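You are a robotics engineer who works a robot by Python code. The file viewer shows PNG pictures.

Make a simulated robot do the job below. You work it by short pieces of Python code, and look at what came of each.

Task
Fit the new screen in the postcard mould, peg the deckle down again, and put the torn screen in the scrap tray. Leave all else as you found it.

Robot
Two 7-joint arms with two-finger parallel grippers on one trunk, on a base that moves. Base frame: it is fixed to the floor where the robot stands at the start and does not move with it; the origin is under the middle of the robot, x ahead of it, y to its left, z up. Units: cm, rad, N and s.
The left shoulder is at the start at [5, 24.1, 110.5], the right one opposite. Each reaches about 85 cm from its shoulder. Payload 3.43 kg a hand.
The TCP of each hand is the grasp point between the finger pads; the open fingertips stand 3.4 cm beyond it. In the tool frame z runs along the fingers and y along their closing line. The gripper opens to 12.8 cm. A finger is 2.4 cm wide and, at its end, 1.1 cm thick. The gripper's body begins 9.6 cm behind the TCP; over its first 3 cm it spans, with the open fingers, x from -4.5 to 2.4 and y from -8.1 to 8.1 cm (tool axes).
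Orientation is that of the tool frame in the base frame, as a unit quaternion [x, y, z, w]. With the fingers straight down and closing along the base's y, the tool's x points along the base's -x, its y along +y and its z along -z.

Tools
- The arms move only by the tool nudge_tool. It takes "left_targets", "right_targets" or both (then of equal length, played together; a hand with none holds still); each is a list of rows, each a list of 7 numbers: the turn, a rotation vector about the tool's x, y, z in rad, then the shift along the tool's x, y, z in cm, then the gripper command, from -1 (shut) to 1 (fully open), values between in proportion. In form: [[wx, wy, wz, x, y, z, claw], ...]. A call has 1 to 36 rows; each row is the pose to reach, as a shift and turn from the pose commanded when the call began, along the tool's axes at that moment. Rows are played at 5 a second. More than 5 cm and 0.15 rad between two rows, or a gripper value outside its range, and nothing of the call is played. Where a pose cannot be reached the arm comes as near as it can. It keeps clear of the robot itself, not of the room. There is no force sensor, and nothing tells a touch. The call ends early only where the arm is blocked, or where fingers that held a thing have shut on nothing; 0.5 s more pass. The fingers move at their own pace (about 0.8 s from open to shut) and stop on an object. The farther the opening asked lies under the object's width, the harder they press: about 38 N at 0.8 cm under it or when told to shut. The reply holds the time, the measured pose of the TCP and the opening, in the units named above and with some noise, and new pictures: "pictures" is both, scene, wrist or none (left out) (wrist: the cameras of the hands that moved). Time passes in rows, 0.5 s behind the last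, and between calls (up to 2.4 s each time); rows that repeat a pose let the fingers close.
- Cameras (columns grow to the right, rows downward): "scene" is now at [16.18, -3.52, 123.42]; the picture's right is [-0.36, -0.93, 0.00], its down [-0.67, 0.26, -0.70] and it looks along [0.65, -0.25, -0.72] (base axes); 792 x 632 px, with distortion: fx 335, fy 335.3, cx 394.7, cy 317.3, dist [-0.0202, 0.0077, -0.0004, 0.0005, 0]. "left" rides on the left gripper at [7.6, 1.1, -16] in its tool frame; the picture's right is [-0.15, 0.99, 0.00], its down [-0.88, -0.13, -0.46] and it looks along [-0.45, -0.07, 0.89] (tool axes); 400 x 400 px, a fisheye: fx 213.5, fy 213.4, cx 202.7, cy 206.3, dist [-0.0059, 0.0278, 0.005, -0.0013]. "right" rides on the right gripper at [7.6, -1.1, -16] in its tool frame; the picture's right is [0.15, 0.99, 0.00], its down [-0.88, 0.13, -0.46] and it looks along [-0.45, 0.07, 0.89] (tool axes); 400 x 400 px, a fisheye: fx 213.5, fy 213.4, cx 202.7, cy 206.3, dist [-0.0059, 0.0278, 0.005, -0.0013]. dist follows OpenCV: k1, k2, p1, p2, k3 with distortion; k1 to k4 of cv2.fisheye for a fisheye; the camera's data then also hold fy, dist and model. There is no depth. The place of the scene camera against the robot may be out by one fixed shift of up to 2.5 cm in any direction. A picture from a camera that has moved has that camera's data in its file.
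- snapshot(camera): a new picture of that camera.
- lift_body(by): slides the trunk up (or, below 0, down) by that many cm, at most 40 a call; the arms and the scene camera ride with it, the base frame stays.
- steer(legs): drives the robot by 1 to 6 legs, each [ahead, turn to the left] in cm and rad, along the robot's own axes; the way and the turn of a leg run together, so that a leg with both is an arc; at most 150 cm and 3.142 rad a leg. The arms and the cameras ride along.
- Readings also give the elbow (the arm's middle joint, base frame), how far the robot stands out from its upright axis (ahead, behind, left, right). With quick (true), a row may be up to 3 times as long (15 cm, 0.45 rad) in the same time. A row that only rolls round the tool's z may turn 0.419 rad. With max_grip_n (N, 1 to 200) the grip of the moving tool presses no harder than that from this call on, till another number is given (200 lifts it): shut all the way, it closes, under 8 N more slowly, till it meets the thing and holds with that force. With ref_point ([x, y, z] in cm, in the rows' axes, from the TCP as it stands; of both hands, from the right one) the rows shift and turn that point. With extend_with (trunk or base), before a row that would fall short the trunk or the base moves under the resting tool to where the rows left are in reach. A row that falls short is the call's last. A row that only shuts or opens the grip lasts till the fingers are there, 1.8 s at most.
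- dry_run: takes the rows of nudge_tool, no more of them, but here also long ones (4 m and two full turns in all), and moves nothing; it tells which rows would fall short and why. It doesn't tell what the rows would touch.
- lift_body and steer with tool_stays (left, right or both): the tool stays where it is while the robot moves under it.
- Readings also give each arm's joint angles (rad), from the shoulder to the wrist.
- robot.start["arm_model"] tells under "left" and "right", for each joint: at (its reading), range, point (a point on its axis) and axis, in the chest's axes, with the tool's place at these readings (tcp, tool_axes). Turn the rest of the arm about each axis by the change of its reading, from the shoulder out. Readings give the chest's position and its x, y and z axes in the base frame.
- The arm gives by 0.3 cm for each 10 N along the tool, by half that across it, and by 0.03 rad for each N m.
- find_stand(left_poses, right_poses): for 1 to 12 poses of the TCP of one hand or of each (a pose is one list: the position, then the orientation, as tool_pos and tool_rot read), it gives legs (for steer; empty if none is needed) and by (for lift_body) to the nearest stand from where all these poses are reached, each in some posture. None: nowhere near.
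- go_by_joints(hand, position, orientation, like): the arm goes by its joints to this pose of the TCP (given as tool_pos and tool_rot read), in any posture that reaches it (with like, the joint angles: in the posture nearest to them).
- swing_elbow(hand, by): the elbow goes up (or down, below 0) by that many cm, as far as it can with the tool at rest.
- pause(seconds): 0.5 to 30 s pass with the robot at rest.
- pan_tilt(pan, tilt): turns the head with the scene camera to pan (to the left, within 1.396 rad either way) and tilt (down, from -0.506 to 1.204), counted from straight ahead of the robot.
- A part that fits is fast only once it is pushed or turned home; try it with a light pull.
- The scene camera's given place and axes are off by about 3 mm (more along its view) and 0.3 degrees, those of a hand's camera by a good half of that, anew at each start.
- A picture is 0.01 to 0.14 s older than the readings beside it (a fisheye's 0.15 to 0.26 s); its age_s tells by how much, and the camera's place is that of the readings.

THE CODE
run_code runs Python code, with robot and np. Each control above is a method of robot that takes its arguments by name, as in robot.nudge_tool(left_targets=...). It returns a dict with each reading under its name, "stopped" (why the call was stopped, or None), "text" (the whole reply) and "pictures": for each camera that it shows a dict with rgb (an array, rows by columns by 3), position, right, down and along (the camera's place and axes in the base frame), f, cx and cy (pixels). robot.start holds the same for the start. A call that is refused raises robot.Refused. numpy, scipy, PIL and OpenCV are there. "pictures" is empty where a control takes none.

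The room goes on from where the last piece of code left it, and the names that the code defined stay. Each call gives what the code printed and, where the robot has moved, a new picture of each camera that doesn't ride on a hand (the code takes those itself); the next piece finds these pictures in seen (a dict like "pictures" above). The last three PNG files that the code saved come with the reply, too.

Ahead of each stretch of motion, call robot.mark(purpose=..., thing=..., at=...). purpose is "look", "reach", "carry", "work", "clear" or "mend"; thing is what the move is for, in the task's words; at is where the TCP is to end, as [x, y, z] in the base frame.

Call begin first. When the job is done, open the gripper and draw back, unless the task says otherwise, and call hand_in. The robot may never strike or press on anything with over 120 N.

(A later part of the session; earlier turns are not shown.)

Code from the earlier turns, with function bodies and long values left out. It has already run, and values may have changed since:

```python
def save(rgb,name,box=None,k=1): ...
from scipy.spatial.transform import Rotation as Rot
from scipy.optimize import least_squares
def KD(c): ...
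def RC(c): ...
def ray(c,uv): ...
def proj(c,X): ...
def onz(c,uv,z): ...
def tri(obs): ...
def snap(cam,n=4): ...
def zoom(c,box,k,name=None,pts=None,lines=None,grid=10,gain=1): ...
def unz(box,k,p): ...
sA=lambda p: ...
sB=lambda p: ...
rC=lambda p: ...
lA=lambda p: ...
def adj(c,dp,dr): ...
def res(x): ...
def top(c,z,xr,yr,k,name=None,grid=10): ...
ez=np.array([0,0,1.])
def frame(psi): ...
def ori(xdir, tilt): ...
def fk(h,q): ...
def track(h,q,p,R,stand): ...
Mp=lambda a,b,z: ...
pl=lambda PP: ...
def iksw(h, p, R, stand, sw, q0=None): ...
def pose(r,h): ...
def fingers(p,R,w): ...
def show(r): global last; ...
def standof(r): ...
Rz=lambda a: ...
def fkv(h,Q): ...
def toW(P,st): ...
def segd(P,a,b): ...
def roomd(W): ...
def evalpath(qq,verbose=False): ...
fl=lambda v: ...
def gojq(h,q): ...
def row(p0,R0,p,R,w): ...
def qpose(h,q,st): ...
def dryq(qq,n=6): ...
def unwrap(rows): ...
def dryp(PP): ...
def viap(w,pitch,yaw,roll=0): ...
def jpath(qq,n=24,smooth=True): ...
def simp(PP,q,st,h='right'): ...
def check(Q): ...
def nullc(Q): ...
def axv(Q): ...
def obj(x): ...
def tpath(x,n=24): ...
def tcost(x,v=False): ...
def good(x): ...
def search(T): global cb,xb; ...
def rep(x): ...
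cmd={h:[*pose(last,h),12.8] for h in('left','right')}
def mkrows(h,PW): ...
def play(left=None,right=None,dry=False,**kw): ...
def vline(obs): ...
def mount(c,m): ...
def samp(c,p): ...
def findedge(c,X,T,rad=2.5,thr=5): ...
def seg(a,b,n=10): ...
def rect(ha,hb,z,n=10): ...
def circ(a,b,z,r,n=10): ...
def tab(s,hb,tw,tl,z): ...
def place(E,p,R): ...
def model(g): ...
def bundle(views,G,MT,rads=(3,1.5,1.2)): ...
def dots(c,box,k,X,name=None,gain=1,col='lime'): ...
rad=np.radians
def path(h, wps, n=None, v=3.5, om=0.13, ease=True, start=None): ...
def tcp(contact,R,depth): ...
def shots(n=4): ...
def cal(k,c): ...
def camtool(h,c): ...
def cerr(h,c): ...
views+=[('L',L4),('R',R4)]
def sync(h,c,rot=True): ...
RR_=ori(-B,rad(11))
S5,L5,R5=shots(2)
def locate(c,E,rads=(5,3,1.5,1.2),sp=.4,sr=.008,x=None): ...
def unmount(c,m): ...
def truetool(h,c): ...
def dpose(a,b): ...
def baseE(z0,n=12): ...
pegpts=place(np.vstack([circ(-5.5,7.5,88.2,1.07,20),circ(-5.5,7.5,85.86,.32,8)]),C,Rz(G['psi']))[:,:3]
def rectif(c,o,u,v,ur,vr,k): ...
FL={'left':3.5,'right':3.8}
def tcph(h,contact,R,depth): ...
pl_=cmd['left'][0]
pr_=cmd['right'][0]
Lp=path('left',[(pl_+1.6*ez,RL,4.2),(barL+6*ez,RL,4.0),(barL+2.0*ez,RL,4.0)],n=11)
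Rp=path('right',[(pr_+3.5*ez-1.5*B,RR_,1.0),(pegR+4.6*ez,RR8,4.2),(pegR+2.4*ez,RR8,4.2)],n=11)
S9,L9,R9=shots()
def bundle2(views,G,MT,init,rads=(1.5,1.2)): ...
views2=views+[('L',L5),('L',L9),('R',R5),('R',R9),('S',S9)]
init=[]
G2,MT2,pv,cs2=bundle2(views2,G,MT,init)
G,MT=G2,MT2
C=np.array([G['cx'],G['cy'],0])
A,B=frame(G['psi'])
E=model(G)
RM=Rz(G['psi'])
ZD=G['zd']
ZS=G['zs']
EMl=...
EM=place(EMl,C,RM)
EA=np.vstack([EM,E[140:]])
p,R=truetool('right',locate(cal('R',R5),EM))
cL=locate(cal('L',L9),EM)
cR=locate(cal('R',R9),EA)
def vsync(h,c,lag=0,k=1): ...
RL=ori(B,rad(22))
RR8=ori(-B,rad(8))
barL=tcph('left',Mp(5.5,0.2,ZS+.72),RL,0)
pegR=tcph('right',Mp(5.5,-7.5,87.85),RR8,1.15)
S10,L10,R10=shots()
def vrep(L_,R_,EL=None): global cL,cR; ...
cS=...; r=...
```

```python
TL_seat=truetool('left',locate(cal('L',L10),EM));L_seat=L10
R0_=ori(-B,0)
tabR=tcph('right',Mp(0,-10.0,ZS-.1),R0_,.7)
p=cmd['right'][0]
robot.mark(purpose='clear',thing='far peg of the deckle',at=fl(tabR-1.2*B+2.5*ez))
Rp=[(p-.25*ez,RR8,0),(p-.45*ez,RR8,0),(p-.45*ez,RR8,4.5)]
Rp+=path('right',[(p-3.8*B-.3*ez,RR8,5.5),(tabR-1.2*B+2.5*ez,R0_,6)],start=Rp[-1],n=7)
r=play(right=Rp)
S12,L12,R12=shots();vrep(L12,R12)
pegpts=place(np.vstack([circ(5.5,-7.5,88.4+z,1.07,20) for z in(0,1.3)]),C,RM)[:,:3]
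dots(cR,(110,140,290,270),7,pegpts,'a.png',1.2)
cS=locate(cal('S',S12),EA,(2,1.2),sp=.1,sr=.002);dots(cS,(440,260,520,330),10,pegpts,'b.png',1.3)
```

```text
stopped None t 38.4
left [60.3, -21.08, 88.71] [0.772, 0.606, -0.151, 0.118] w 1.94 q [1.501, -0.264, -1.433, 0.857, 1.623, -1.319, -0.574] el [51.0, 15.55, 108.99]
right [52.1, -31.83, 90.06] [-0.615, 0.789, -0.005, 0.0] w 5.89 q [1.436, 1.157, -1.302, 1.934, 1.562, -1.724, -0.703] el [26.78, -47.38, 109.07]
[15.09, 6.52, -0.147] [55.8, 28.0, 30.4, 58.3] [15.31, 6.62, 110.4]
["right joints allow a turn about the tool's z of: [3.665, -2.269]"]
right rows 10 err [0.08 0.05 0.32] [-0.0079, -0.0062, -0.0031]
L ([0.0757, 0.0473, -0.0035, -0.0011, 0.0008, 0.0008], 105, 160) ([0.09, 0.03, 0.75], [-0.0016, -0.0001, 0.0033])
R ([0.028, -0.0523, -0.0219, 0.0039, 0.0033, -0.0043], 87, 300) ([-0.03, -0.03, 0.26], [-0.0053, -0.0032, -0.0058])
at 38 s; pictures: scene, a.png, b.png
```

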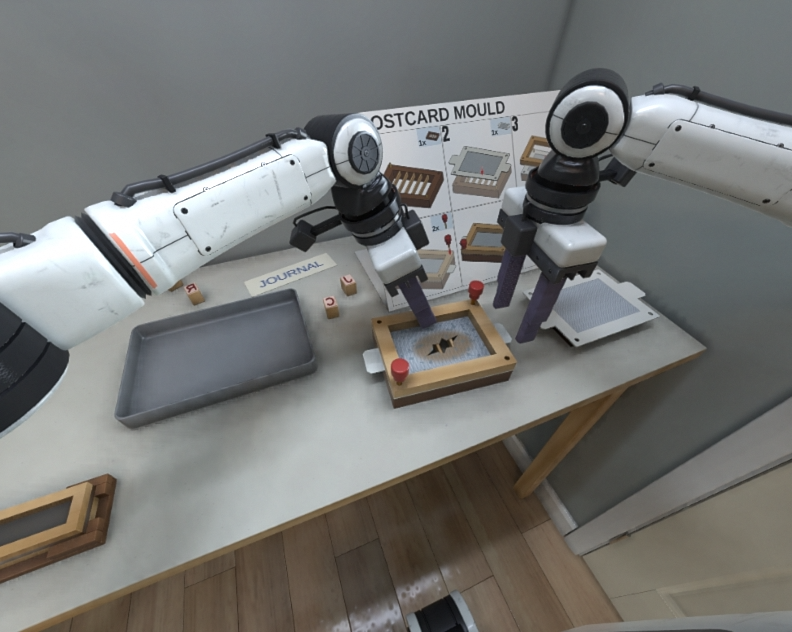

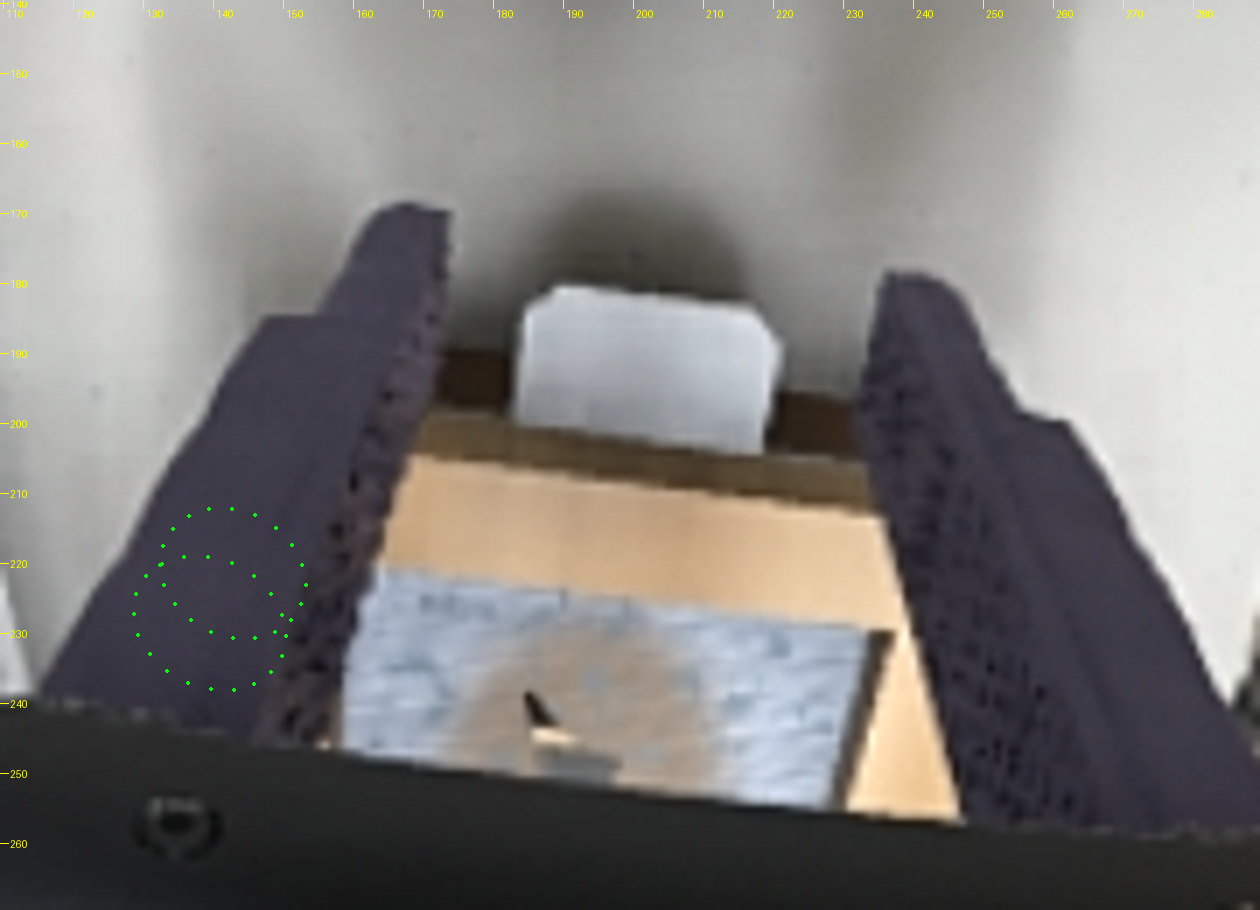

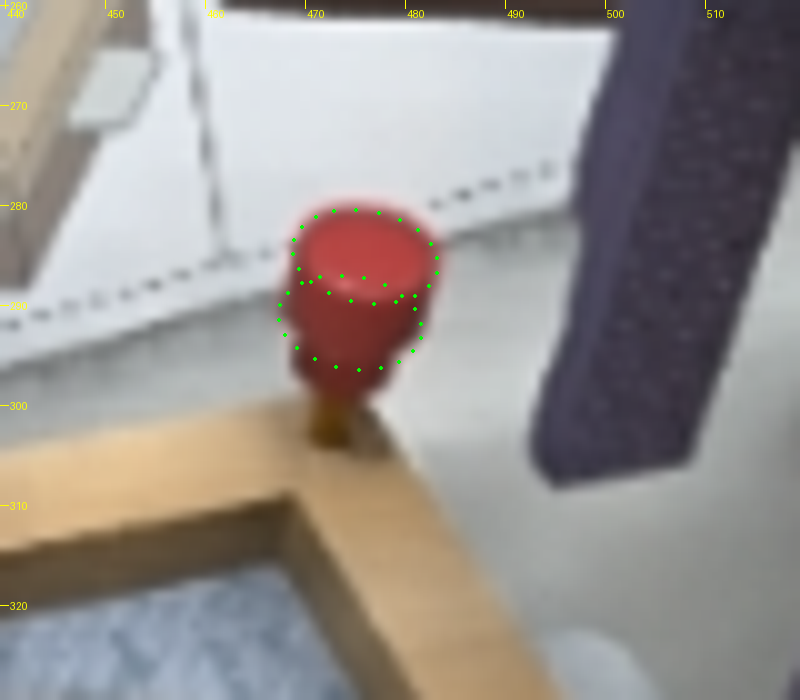

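```python
robot.mark(purpose='carry',thing='deckle',at=fl(barL+1.2*ez))
r=play(left=[(barL+z*ez,RL,0) for z in(-.1,.25,.55,.85,1.1,1.2)])
S13,L13,R13=shots()
EN=E[140:]
cS=locate(cal('S',S13),EN,(2,1.2),sp=.1,sr=.002);dots(cS,(350,255,550,420),7,E[:,:3],'a.png',1.2)
save(np.hstack([L12['rgb'][40:270,20:330],L13['rgb'][40:270,20:330]]),'b.png',k=2.6)
zoom(R13,(110,140,290,270),7,'c.png')
```

```text
stopped None t 39.7
left [60.44, -20.95, 89.92] [0.771, 0.608, -0.149, 0.117] w 1.94 q [1.522, -0.269, -1.415, 0.85, 1.627, -1.342, -0.567] el [51.37, 15.63, 109.31]
right [52.14, -31.87, 90.03] [-0.614, 0.789, -0.005, 0.0] w 5.89 q [1.436, 1.157, -1.302, 1.934, 1.562, -1.726, -0.703] el [26.78, -47.38, 109.07]
[15.09, 6.52, -0.147] [55.8, 28.0, 30.3, 58.4] [15.37, 6.57, 110.4]
["left joints allow a turn about the tool's z of: [2.443, -3.491]"]
left rows 6 err [ 0.01 -0.08  0.32] [0.0029, 0.0001, 0.0081]
at 40 s; pictures: scene, a.png, b.png, c.png
```

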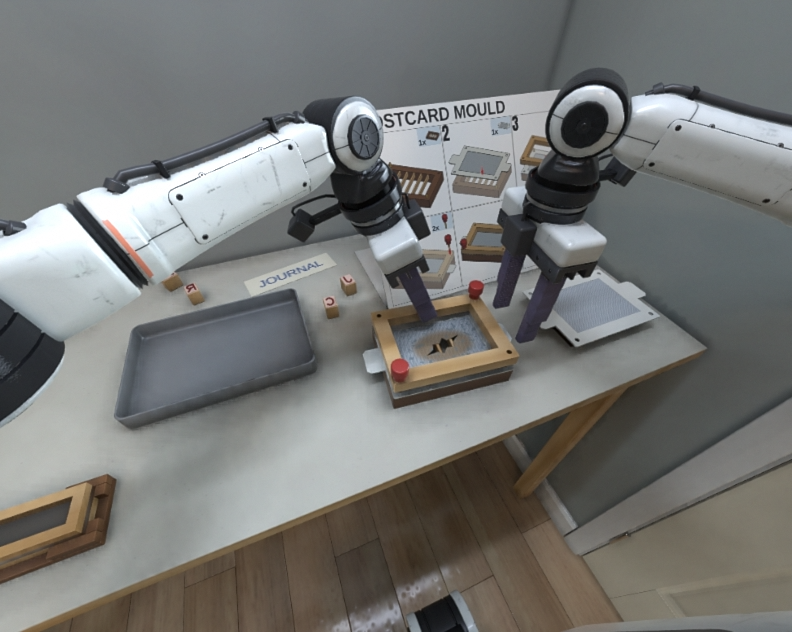

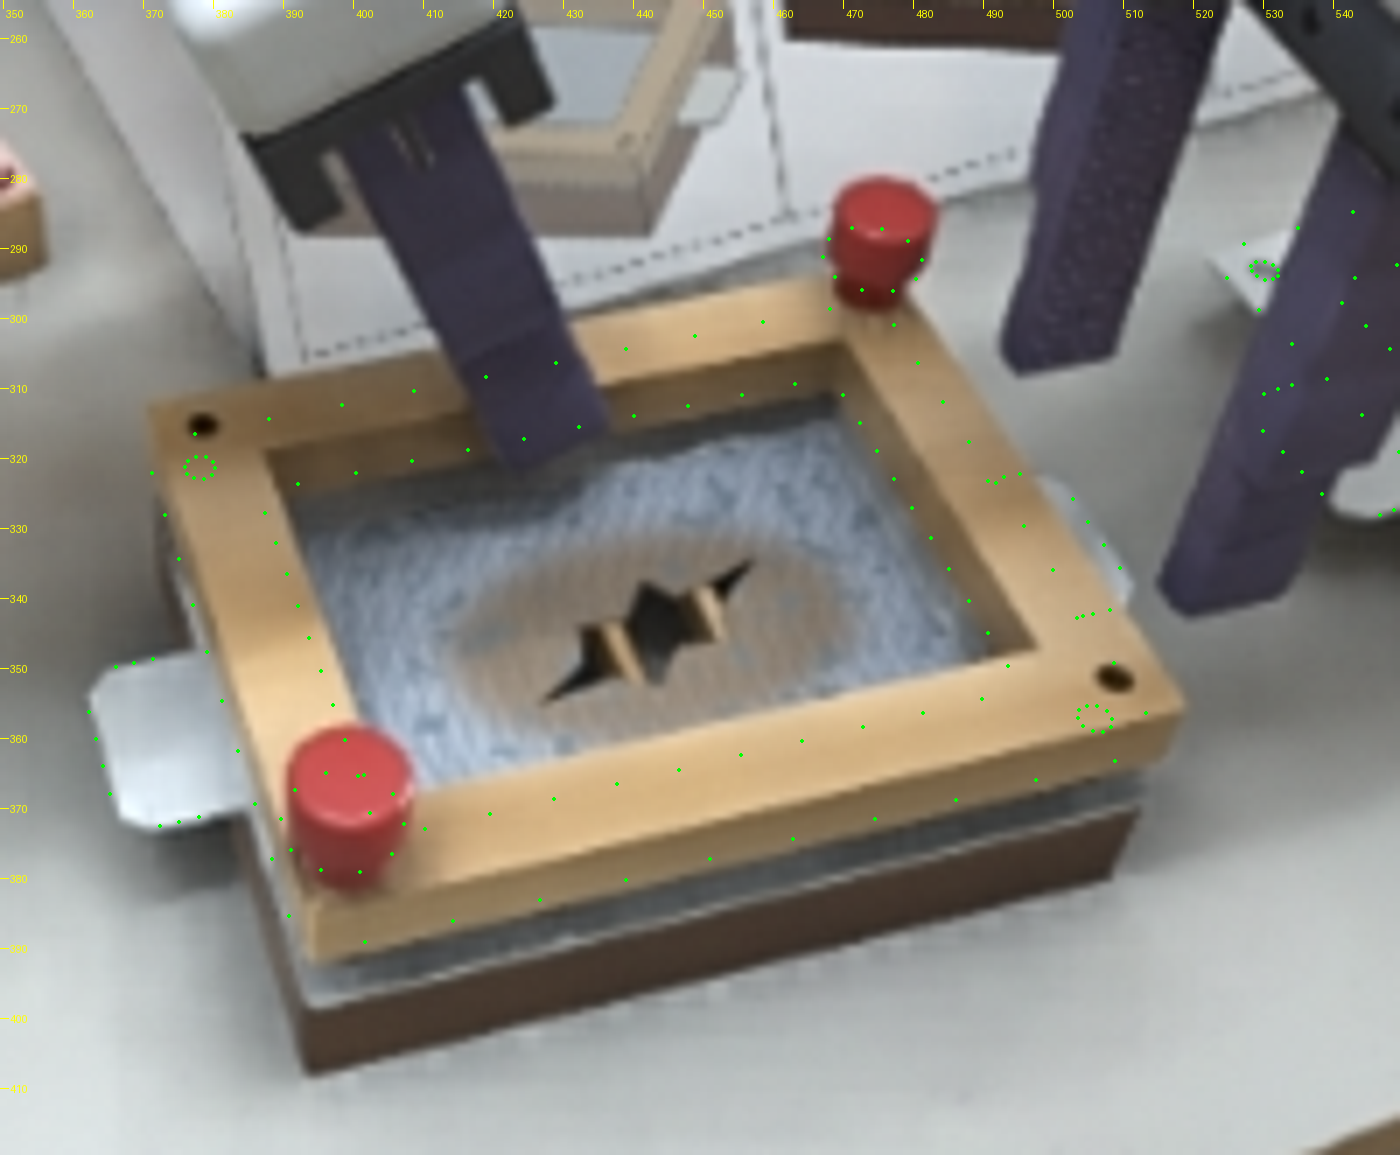

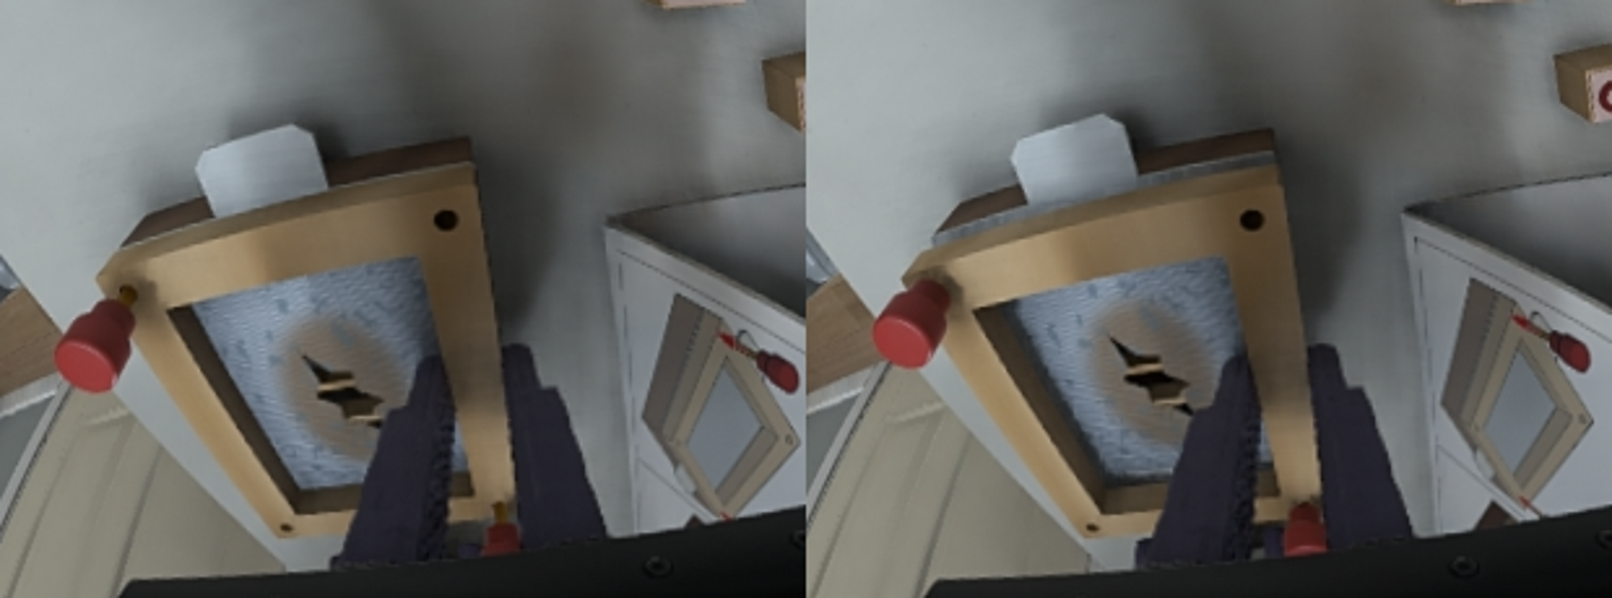

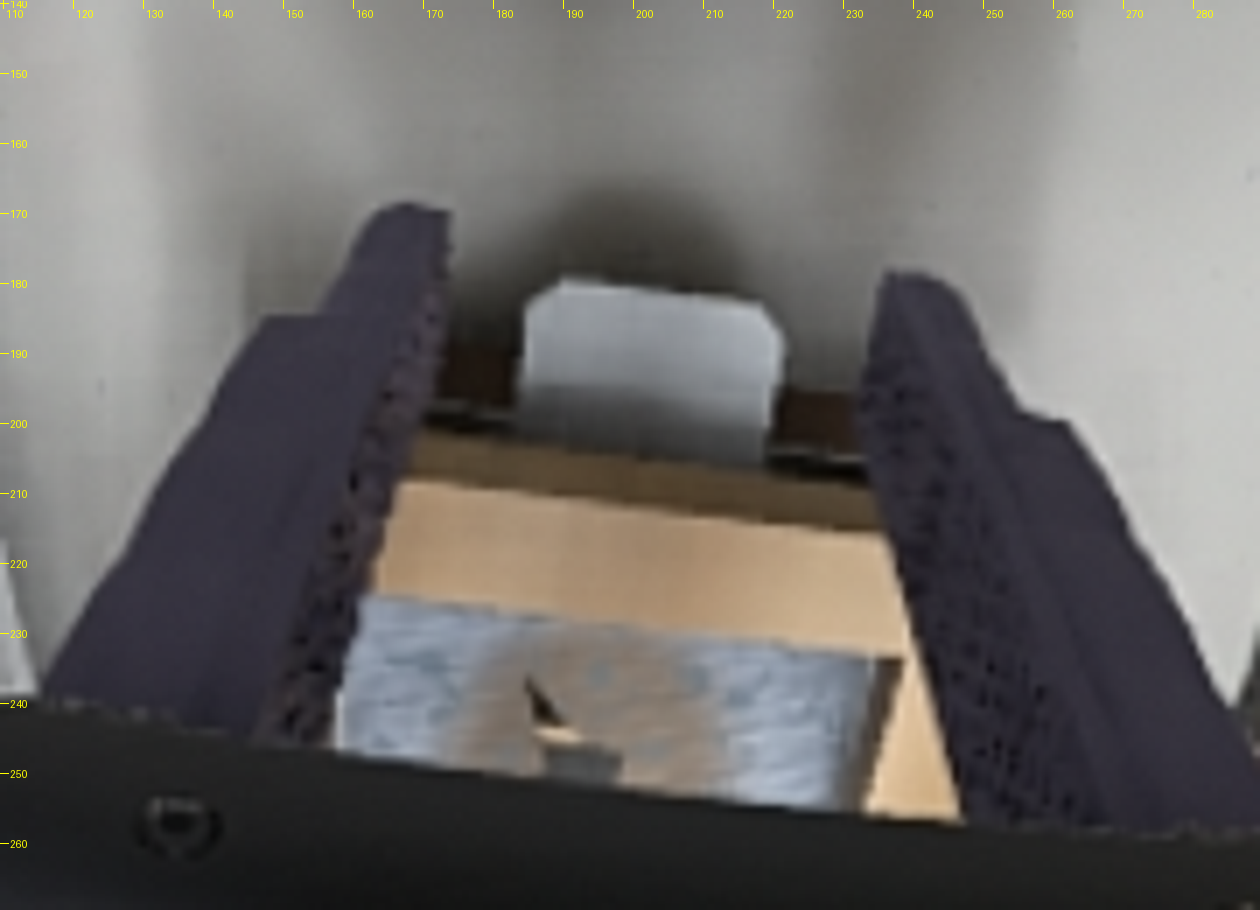

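```python
robot.mark(purpose='carry',thing='deckle',at=fl(barL+2.6*ez))
r=play(left=[(barL+z*ez,RL,0) for z in(1.45,1.8,2.2,2.5,2.6)])
S14,L14,R14=shots()
cS=locate(cal('S',S14),EN,(2,1.2),sp=.1,sr=.002);dots(cS,(350,255,550,420),7,E[:,:3],'a.png',1.2)
save(np.hstack([L13['rgb'][40:270,20:330],L14['rgb'][40:270,20:330]]),'b.png',k=2.6)
```

```text
stopped None t 41.2
left [60.4, -21.08, 91.43] [0.773, 0.606, -0.147, 0.117] w 1.94 q [1.546, -0.274, -1.4, 0.848, 1.63, -1.361, -0.56] el [51.28, 14.78, 109.94]
right [52.15, -31.88, 90.01] [-0.614, 0.789, -0.005, 0.0] w 5.89 q [1.436, 1.157, -1.302, 1.934, 1.562, -1.726, -0.703] el [26.78, -47.38, 109.07]
[15.09, 6.52, -0.147] [55.7, 28.0, 30.3, 58.4] [15.38, 6.56, 110.4]
["left joints allow a turn about the tool's z of: [2.443, -3.491]"]
left rows 5 err [-0.03 -0.21  0.43] [0.0052, -0.0041, 0.003]
at 41 s; pictures: scene, a.png, b.png
```

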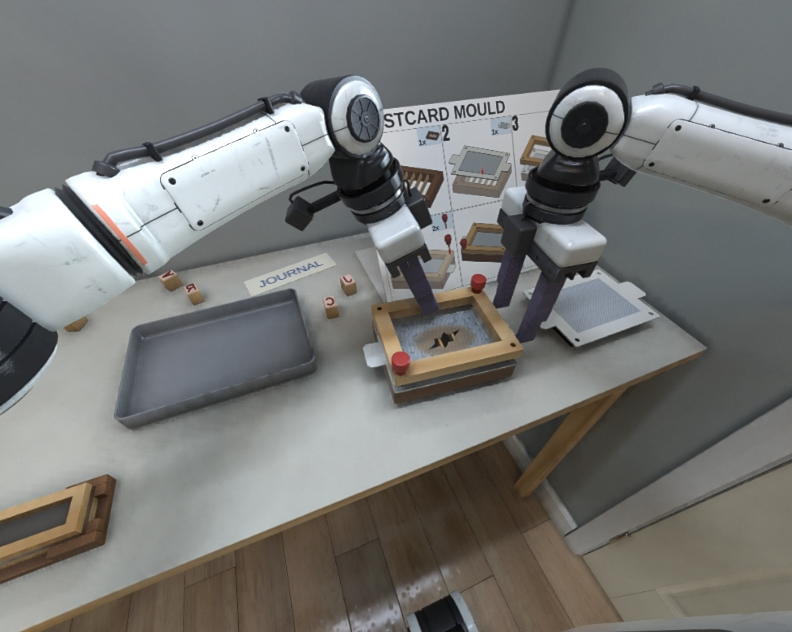

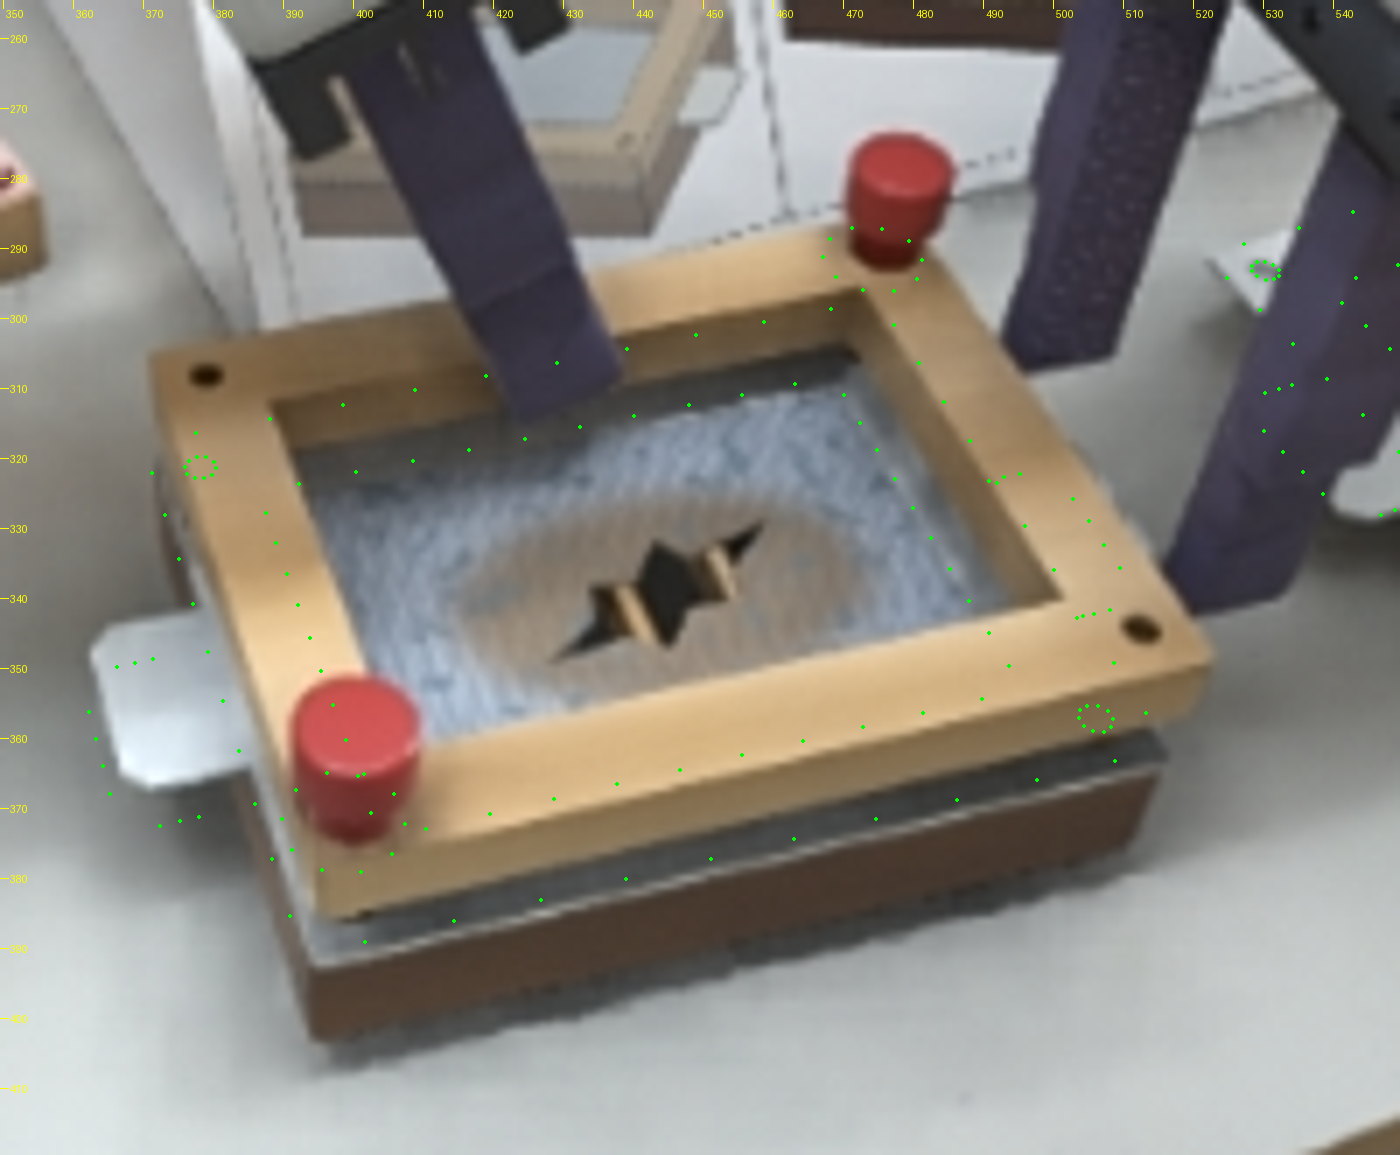

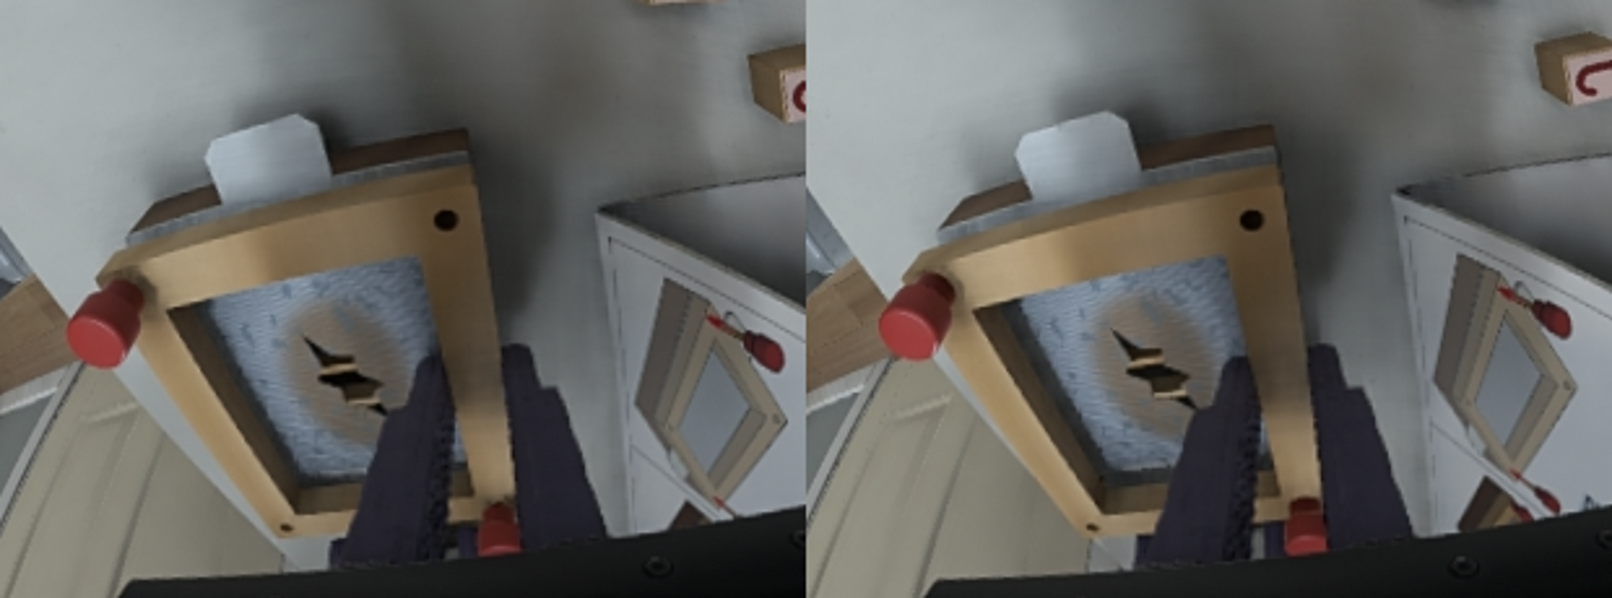

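```python
cmd['right'][0]=cmd['right'][0]+[0,0,.26];cmd['right'][1]=Rot.from_rotvec([-.006,-.005,-.004])*cmd['right'][1]
R23=ori(-B,rad(24))
holdR=tcph('right',Mp(0,-0.9,ZS+.47-.1),R23,0)
p=cmd['right'][0]
Rp=path('right',[(p+4.2*ez+.3*B,ori(-B,rad(3)),1.0),(holdR+5.2*ez-1.0*B,R23,0),(holdR+1*ez,R23,0)],n=11)+[(holdR+.4*ez,R23,0),(holdR,R23,0)]
Lp=[(barL+z*ez,RL,0) for z in(2.45,2.15,1.85,1.6,1.4)]
robot.mark(purpose='mend',thing='postcard mould, base hanging on the pegs',at=fl(holdR))
r=play(left=Lp,right=Rp)
if r:
    S15,L15,R15=shots()
    cS=locate(cal('S',S15),EN,(2,1.2),sp=.1,sr=.002);dots(cS,(350,255,550,420),7,E[:,:3],'a.png',1.2)
    save(np.hstack([L15['rgb'][20:270,20:330],R15['rgb'][20:270,50:360]]),'b.png',k=2.6)
```

```text
stopped None t 44.2
left [60.44, -20.91, 90.24] [0.771, 0.607, -0.15, 0.119] w 1.94 q [1.524, -0.269, -1.403, 0.85, 1.621, -1.349, -0.569] el [51.38, 15.43, 109.18]
right [53.92, -23.41, 88.35] [-0.604, 0.769, 0.128, 0.164] w 0.01 q [1.306, 1.18, -1.265, 1.932, 1.782, -1.353, -0.764] el [25.54, -47.65, 107.27]
[15.09, 6.52, -0.147] [55.8, 28.0, 30.4, 58.7] [15.28, 6.62, 110.25]
["left joints allow a turn about the tool's z of: [2.443, -3.491]", "right joints allow a turn about the tool's z of: [3.665, -2.269]"]
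left rows 13 err [ 0.01 -0.04  0.44] [-0.0017, -0.001, 0.0069]
right rows 13 err [-0.24 -0.11  0.25] [0.0001, -0.0013, 0.004]
at 44 s; pictures: scene, a.png, b.png
```

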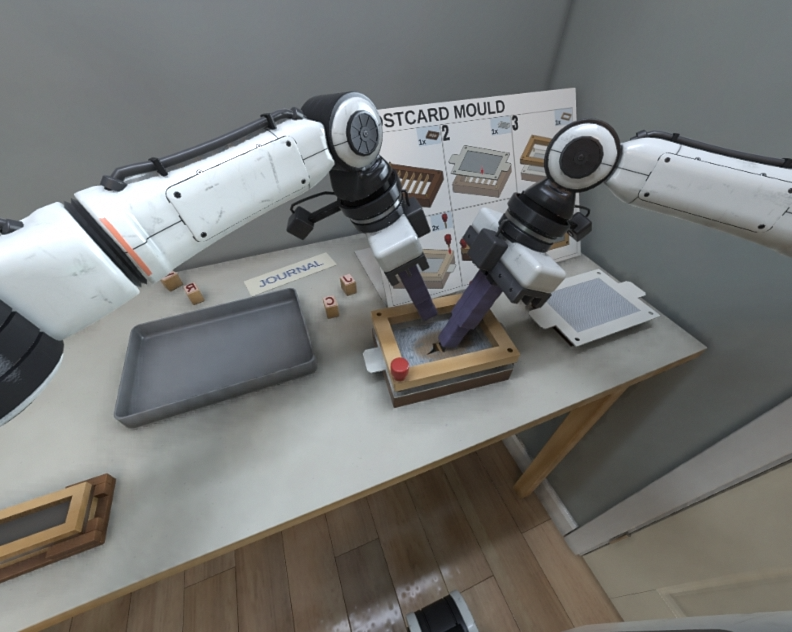

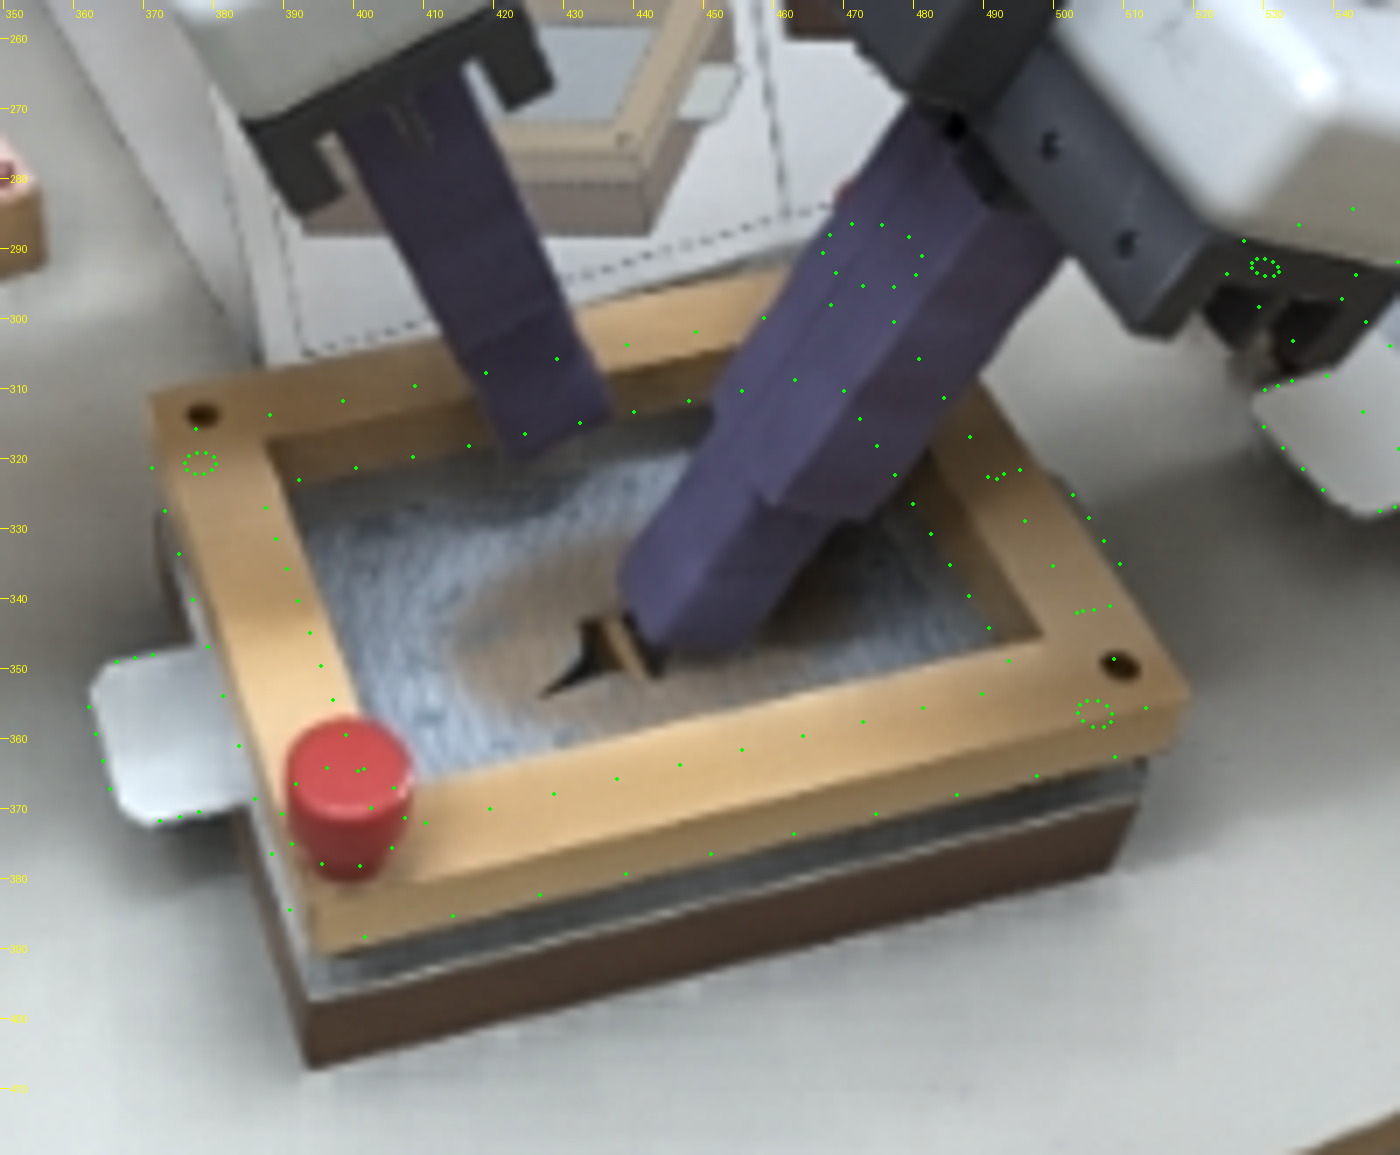

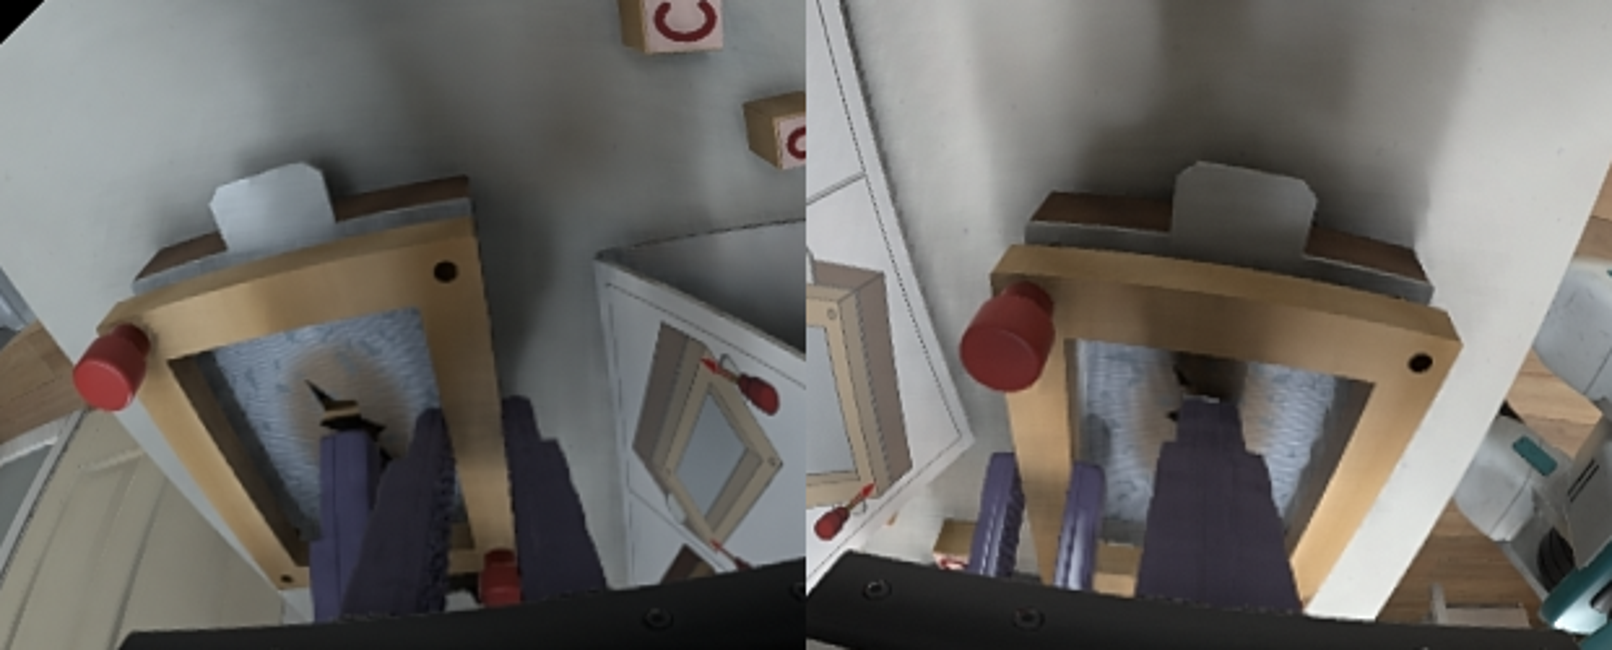

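```python
robot.mark(purpose='work',thing='deckle with its pegs',at=fl(barL+3.2*ez))
r=play(left=[(barL+z*ez,RL,0) for z in(1.55,1.85,2.2,2.55,2.85,3.1,3.2)],right=[(holdR-.15*ez,R23,0)])
S16,L16,R16=shots()
cS=locate(cal('S',S16),EN,(2,1.2),sp=.1,sr=.002);dots(cS,(350,255,550,420),7,E[:,:3],'a.png',1.2)
save(np.hstack([L16['rgb'][20:270,20:330],R16['rgb'][20:270,50:360]]),'b.png',k=2.6)
```

```text
stopped None t 45.8
left [60.38, -20.75, 92.02] [0.771, 0.607, -0.152, 0.118] w 1.94 q [1.566, -0.265, -1.408, 0.846, 1.665, -1.365, -0.564] el [51.66, 15.44, 110.24]
right [53.96, -23.42, 88.34] [-0.604, 0.769, 0.128, 0.164] w 0.01 q [1.304, 1.18, -1.264, 1.929, 1.784, -1.354, -0.768] el [25.54, -47.65, 107.27]
[15.09, 6.52, -0.147] [55.8, 28.0, 30.4, 58.7] [15.26, 6.63, 110.23]
["left joints allow a turn about the tool's z of: [2.443, -3.491]", "right joints allow a turn about the tool's z of: [3.665, -2.269]"]
left rows 7 err [-0.05  0.12  0.42] [-0.0026, 0.0033, 0.0061]
right rows 7 err [-0.2  -0.12  0.39] [0.0001, -0.0013, 0.004]
at 46 s; pictures: scene, a.png, b.png
```

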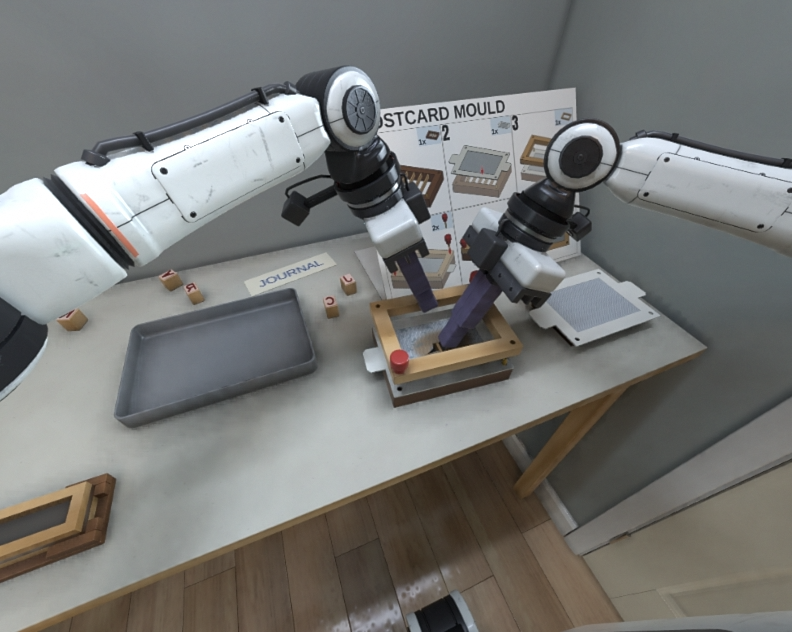

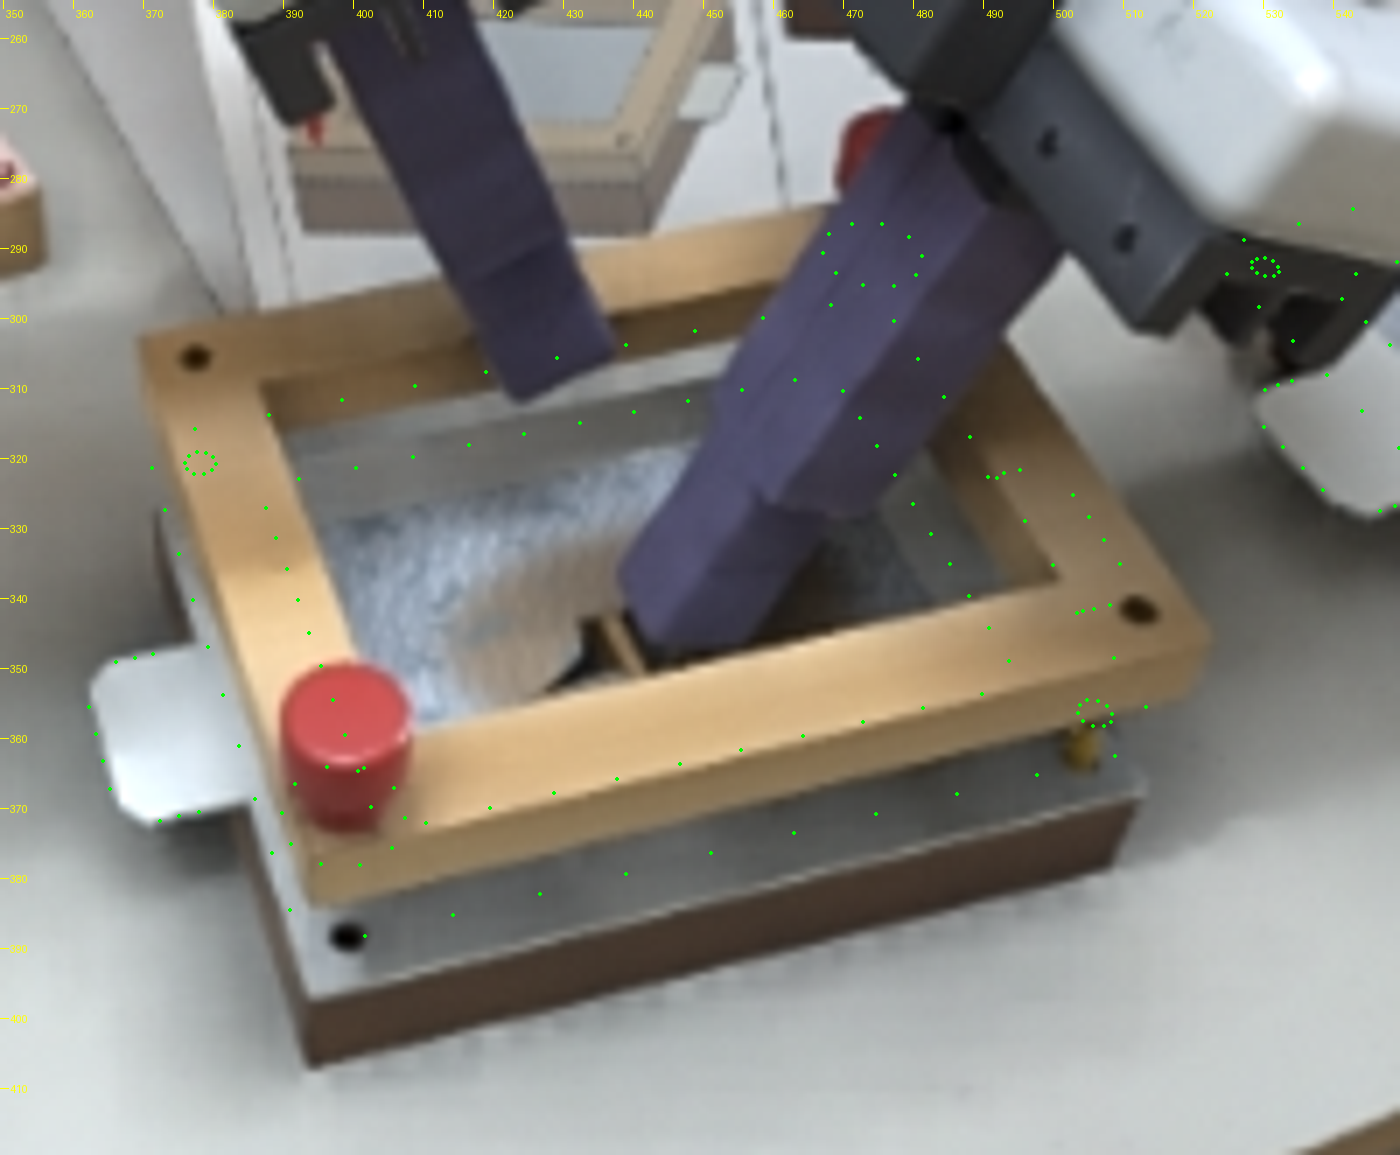

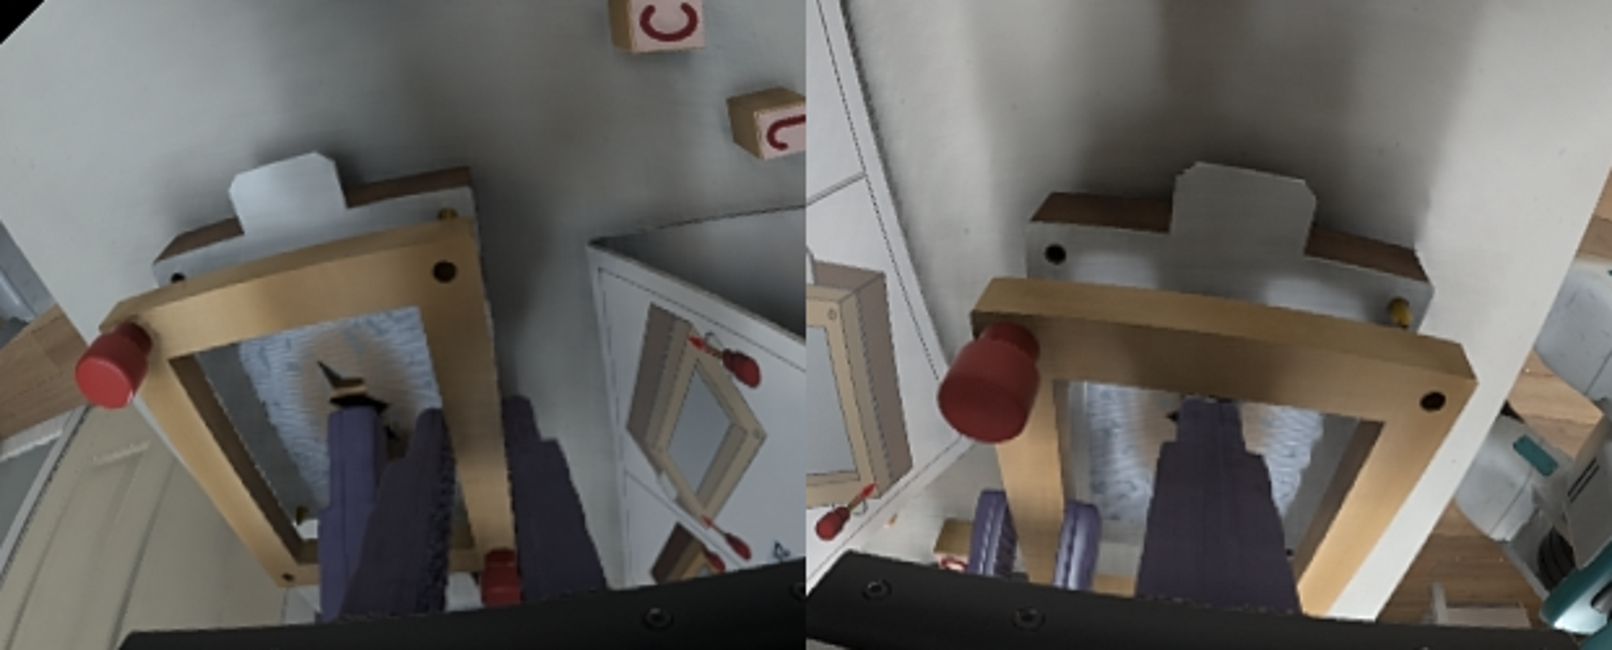

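```python
park=np.array([53.5,17,94.2])
up=-R23.apply(ez)
Rp=[(holdR+.8*ez,R23,0),(holdR+3.2*ez-.3*B,R23,0),(holdR+5.8*ez-.9*B,R23,0),(holdR+7.0*ez-2.2*B,ori(-B,rad(21)),0)]
Rp+=path('right',[(tabR+6.5*ez+1*B,ori(-B,rad(3)),4.5),(tabR+2.2*ez,R0_,6)],start=Rp[-1],n=9)
l0=tuple(cmd['left'])
Lp=[l0]*4+path('left',[(l0[0]+2.5*B+.1*ez,RL,0),(l0[0]+9*B+1.5*ez-2*A,RL,0),(park,RL,0)],v=3.8)
robot.mark(purpose='carry',thing='deckle with its pegs',at=fl(park))
r=play(left=Lp,right=Rp)
def screenE(z,n=16,holes=((1,1),(1,-1),(-1,1),(-1,-1))):
    o=rect(6.51,8.5,z,n);o=o[(np.abs(o[:,0])>2.4)]
    return np.vstack([o,rect(4.493,6.485,z,n),tab(1,8.5,2.02,10.9,z),tab(-1,8.5,2.02,10.9,z)]+[circ(5.5*i,7.49*j,z,.325) for i,j in holes])
ET=place(screenE(ZS,holes=((1,-1),(-1,1))),C,RM)
if r:
    S17,L17,R17=shots()
    cS=locate(cal('S',S17),np.vstack([EN,ET]),(2,1.2),sp=.1,sr=.002);dots(cS,(350,255,550,420),7,ET[:,:3],'a.png',1.2)
    cR=locate(cal('R',R17),np.vstack([EN,ET]));print(cR['fit'],dpose(truetool('right',cR),cmd['right']));dots(cR,(80,0,340,270),4,np.vstack([EN,ET])[:,:3],'b.png')
```

```text
stopped None t 50.2
left [53.26, 16.94, 94.69] [0.771, 0.607, -0.15, 0.117] w 1.94 q [1.471, 1.04, -1.241, 2.152, 1.864, -1.473, -0.534] el [44.65, 52.74, 109.66]
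right [52.21, -30.69, 89.4] [-0.616, 0.787, 0.001, 0.0] w 6.07 q [1.436, 1.131, -1.33, 1.936, 1.564, -1.703, -0.677] el [27.18, -47.13, 108.94]
[15.09, 6.52, -0.147] [48.8, 28.0, 56.5, 58.0] [15.28, 6.51, 110.4]
["left joints allow a turn about the tool's z of: [2.443, -3.491]", "right joints allow a turn about the tool's z of: [3.665, -2.269]"]
left rows 17 err [-0.24 -0.06  0.49] [0.0014, 0.0014, 0.0063]
right rows 17 err [-0.1   0.02 -0.04] [0.0016, 0.0012, 0.0009]
([0.0443, -0.2493, 0.0337, 0.0087, -0.0021, -0.0012], 89, 296) ([0.03, 0.05, -0.09], [0.0119, 0.0006, 0.0016])
at 50 s; pictures: scene, a.png, b.png
```

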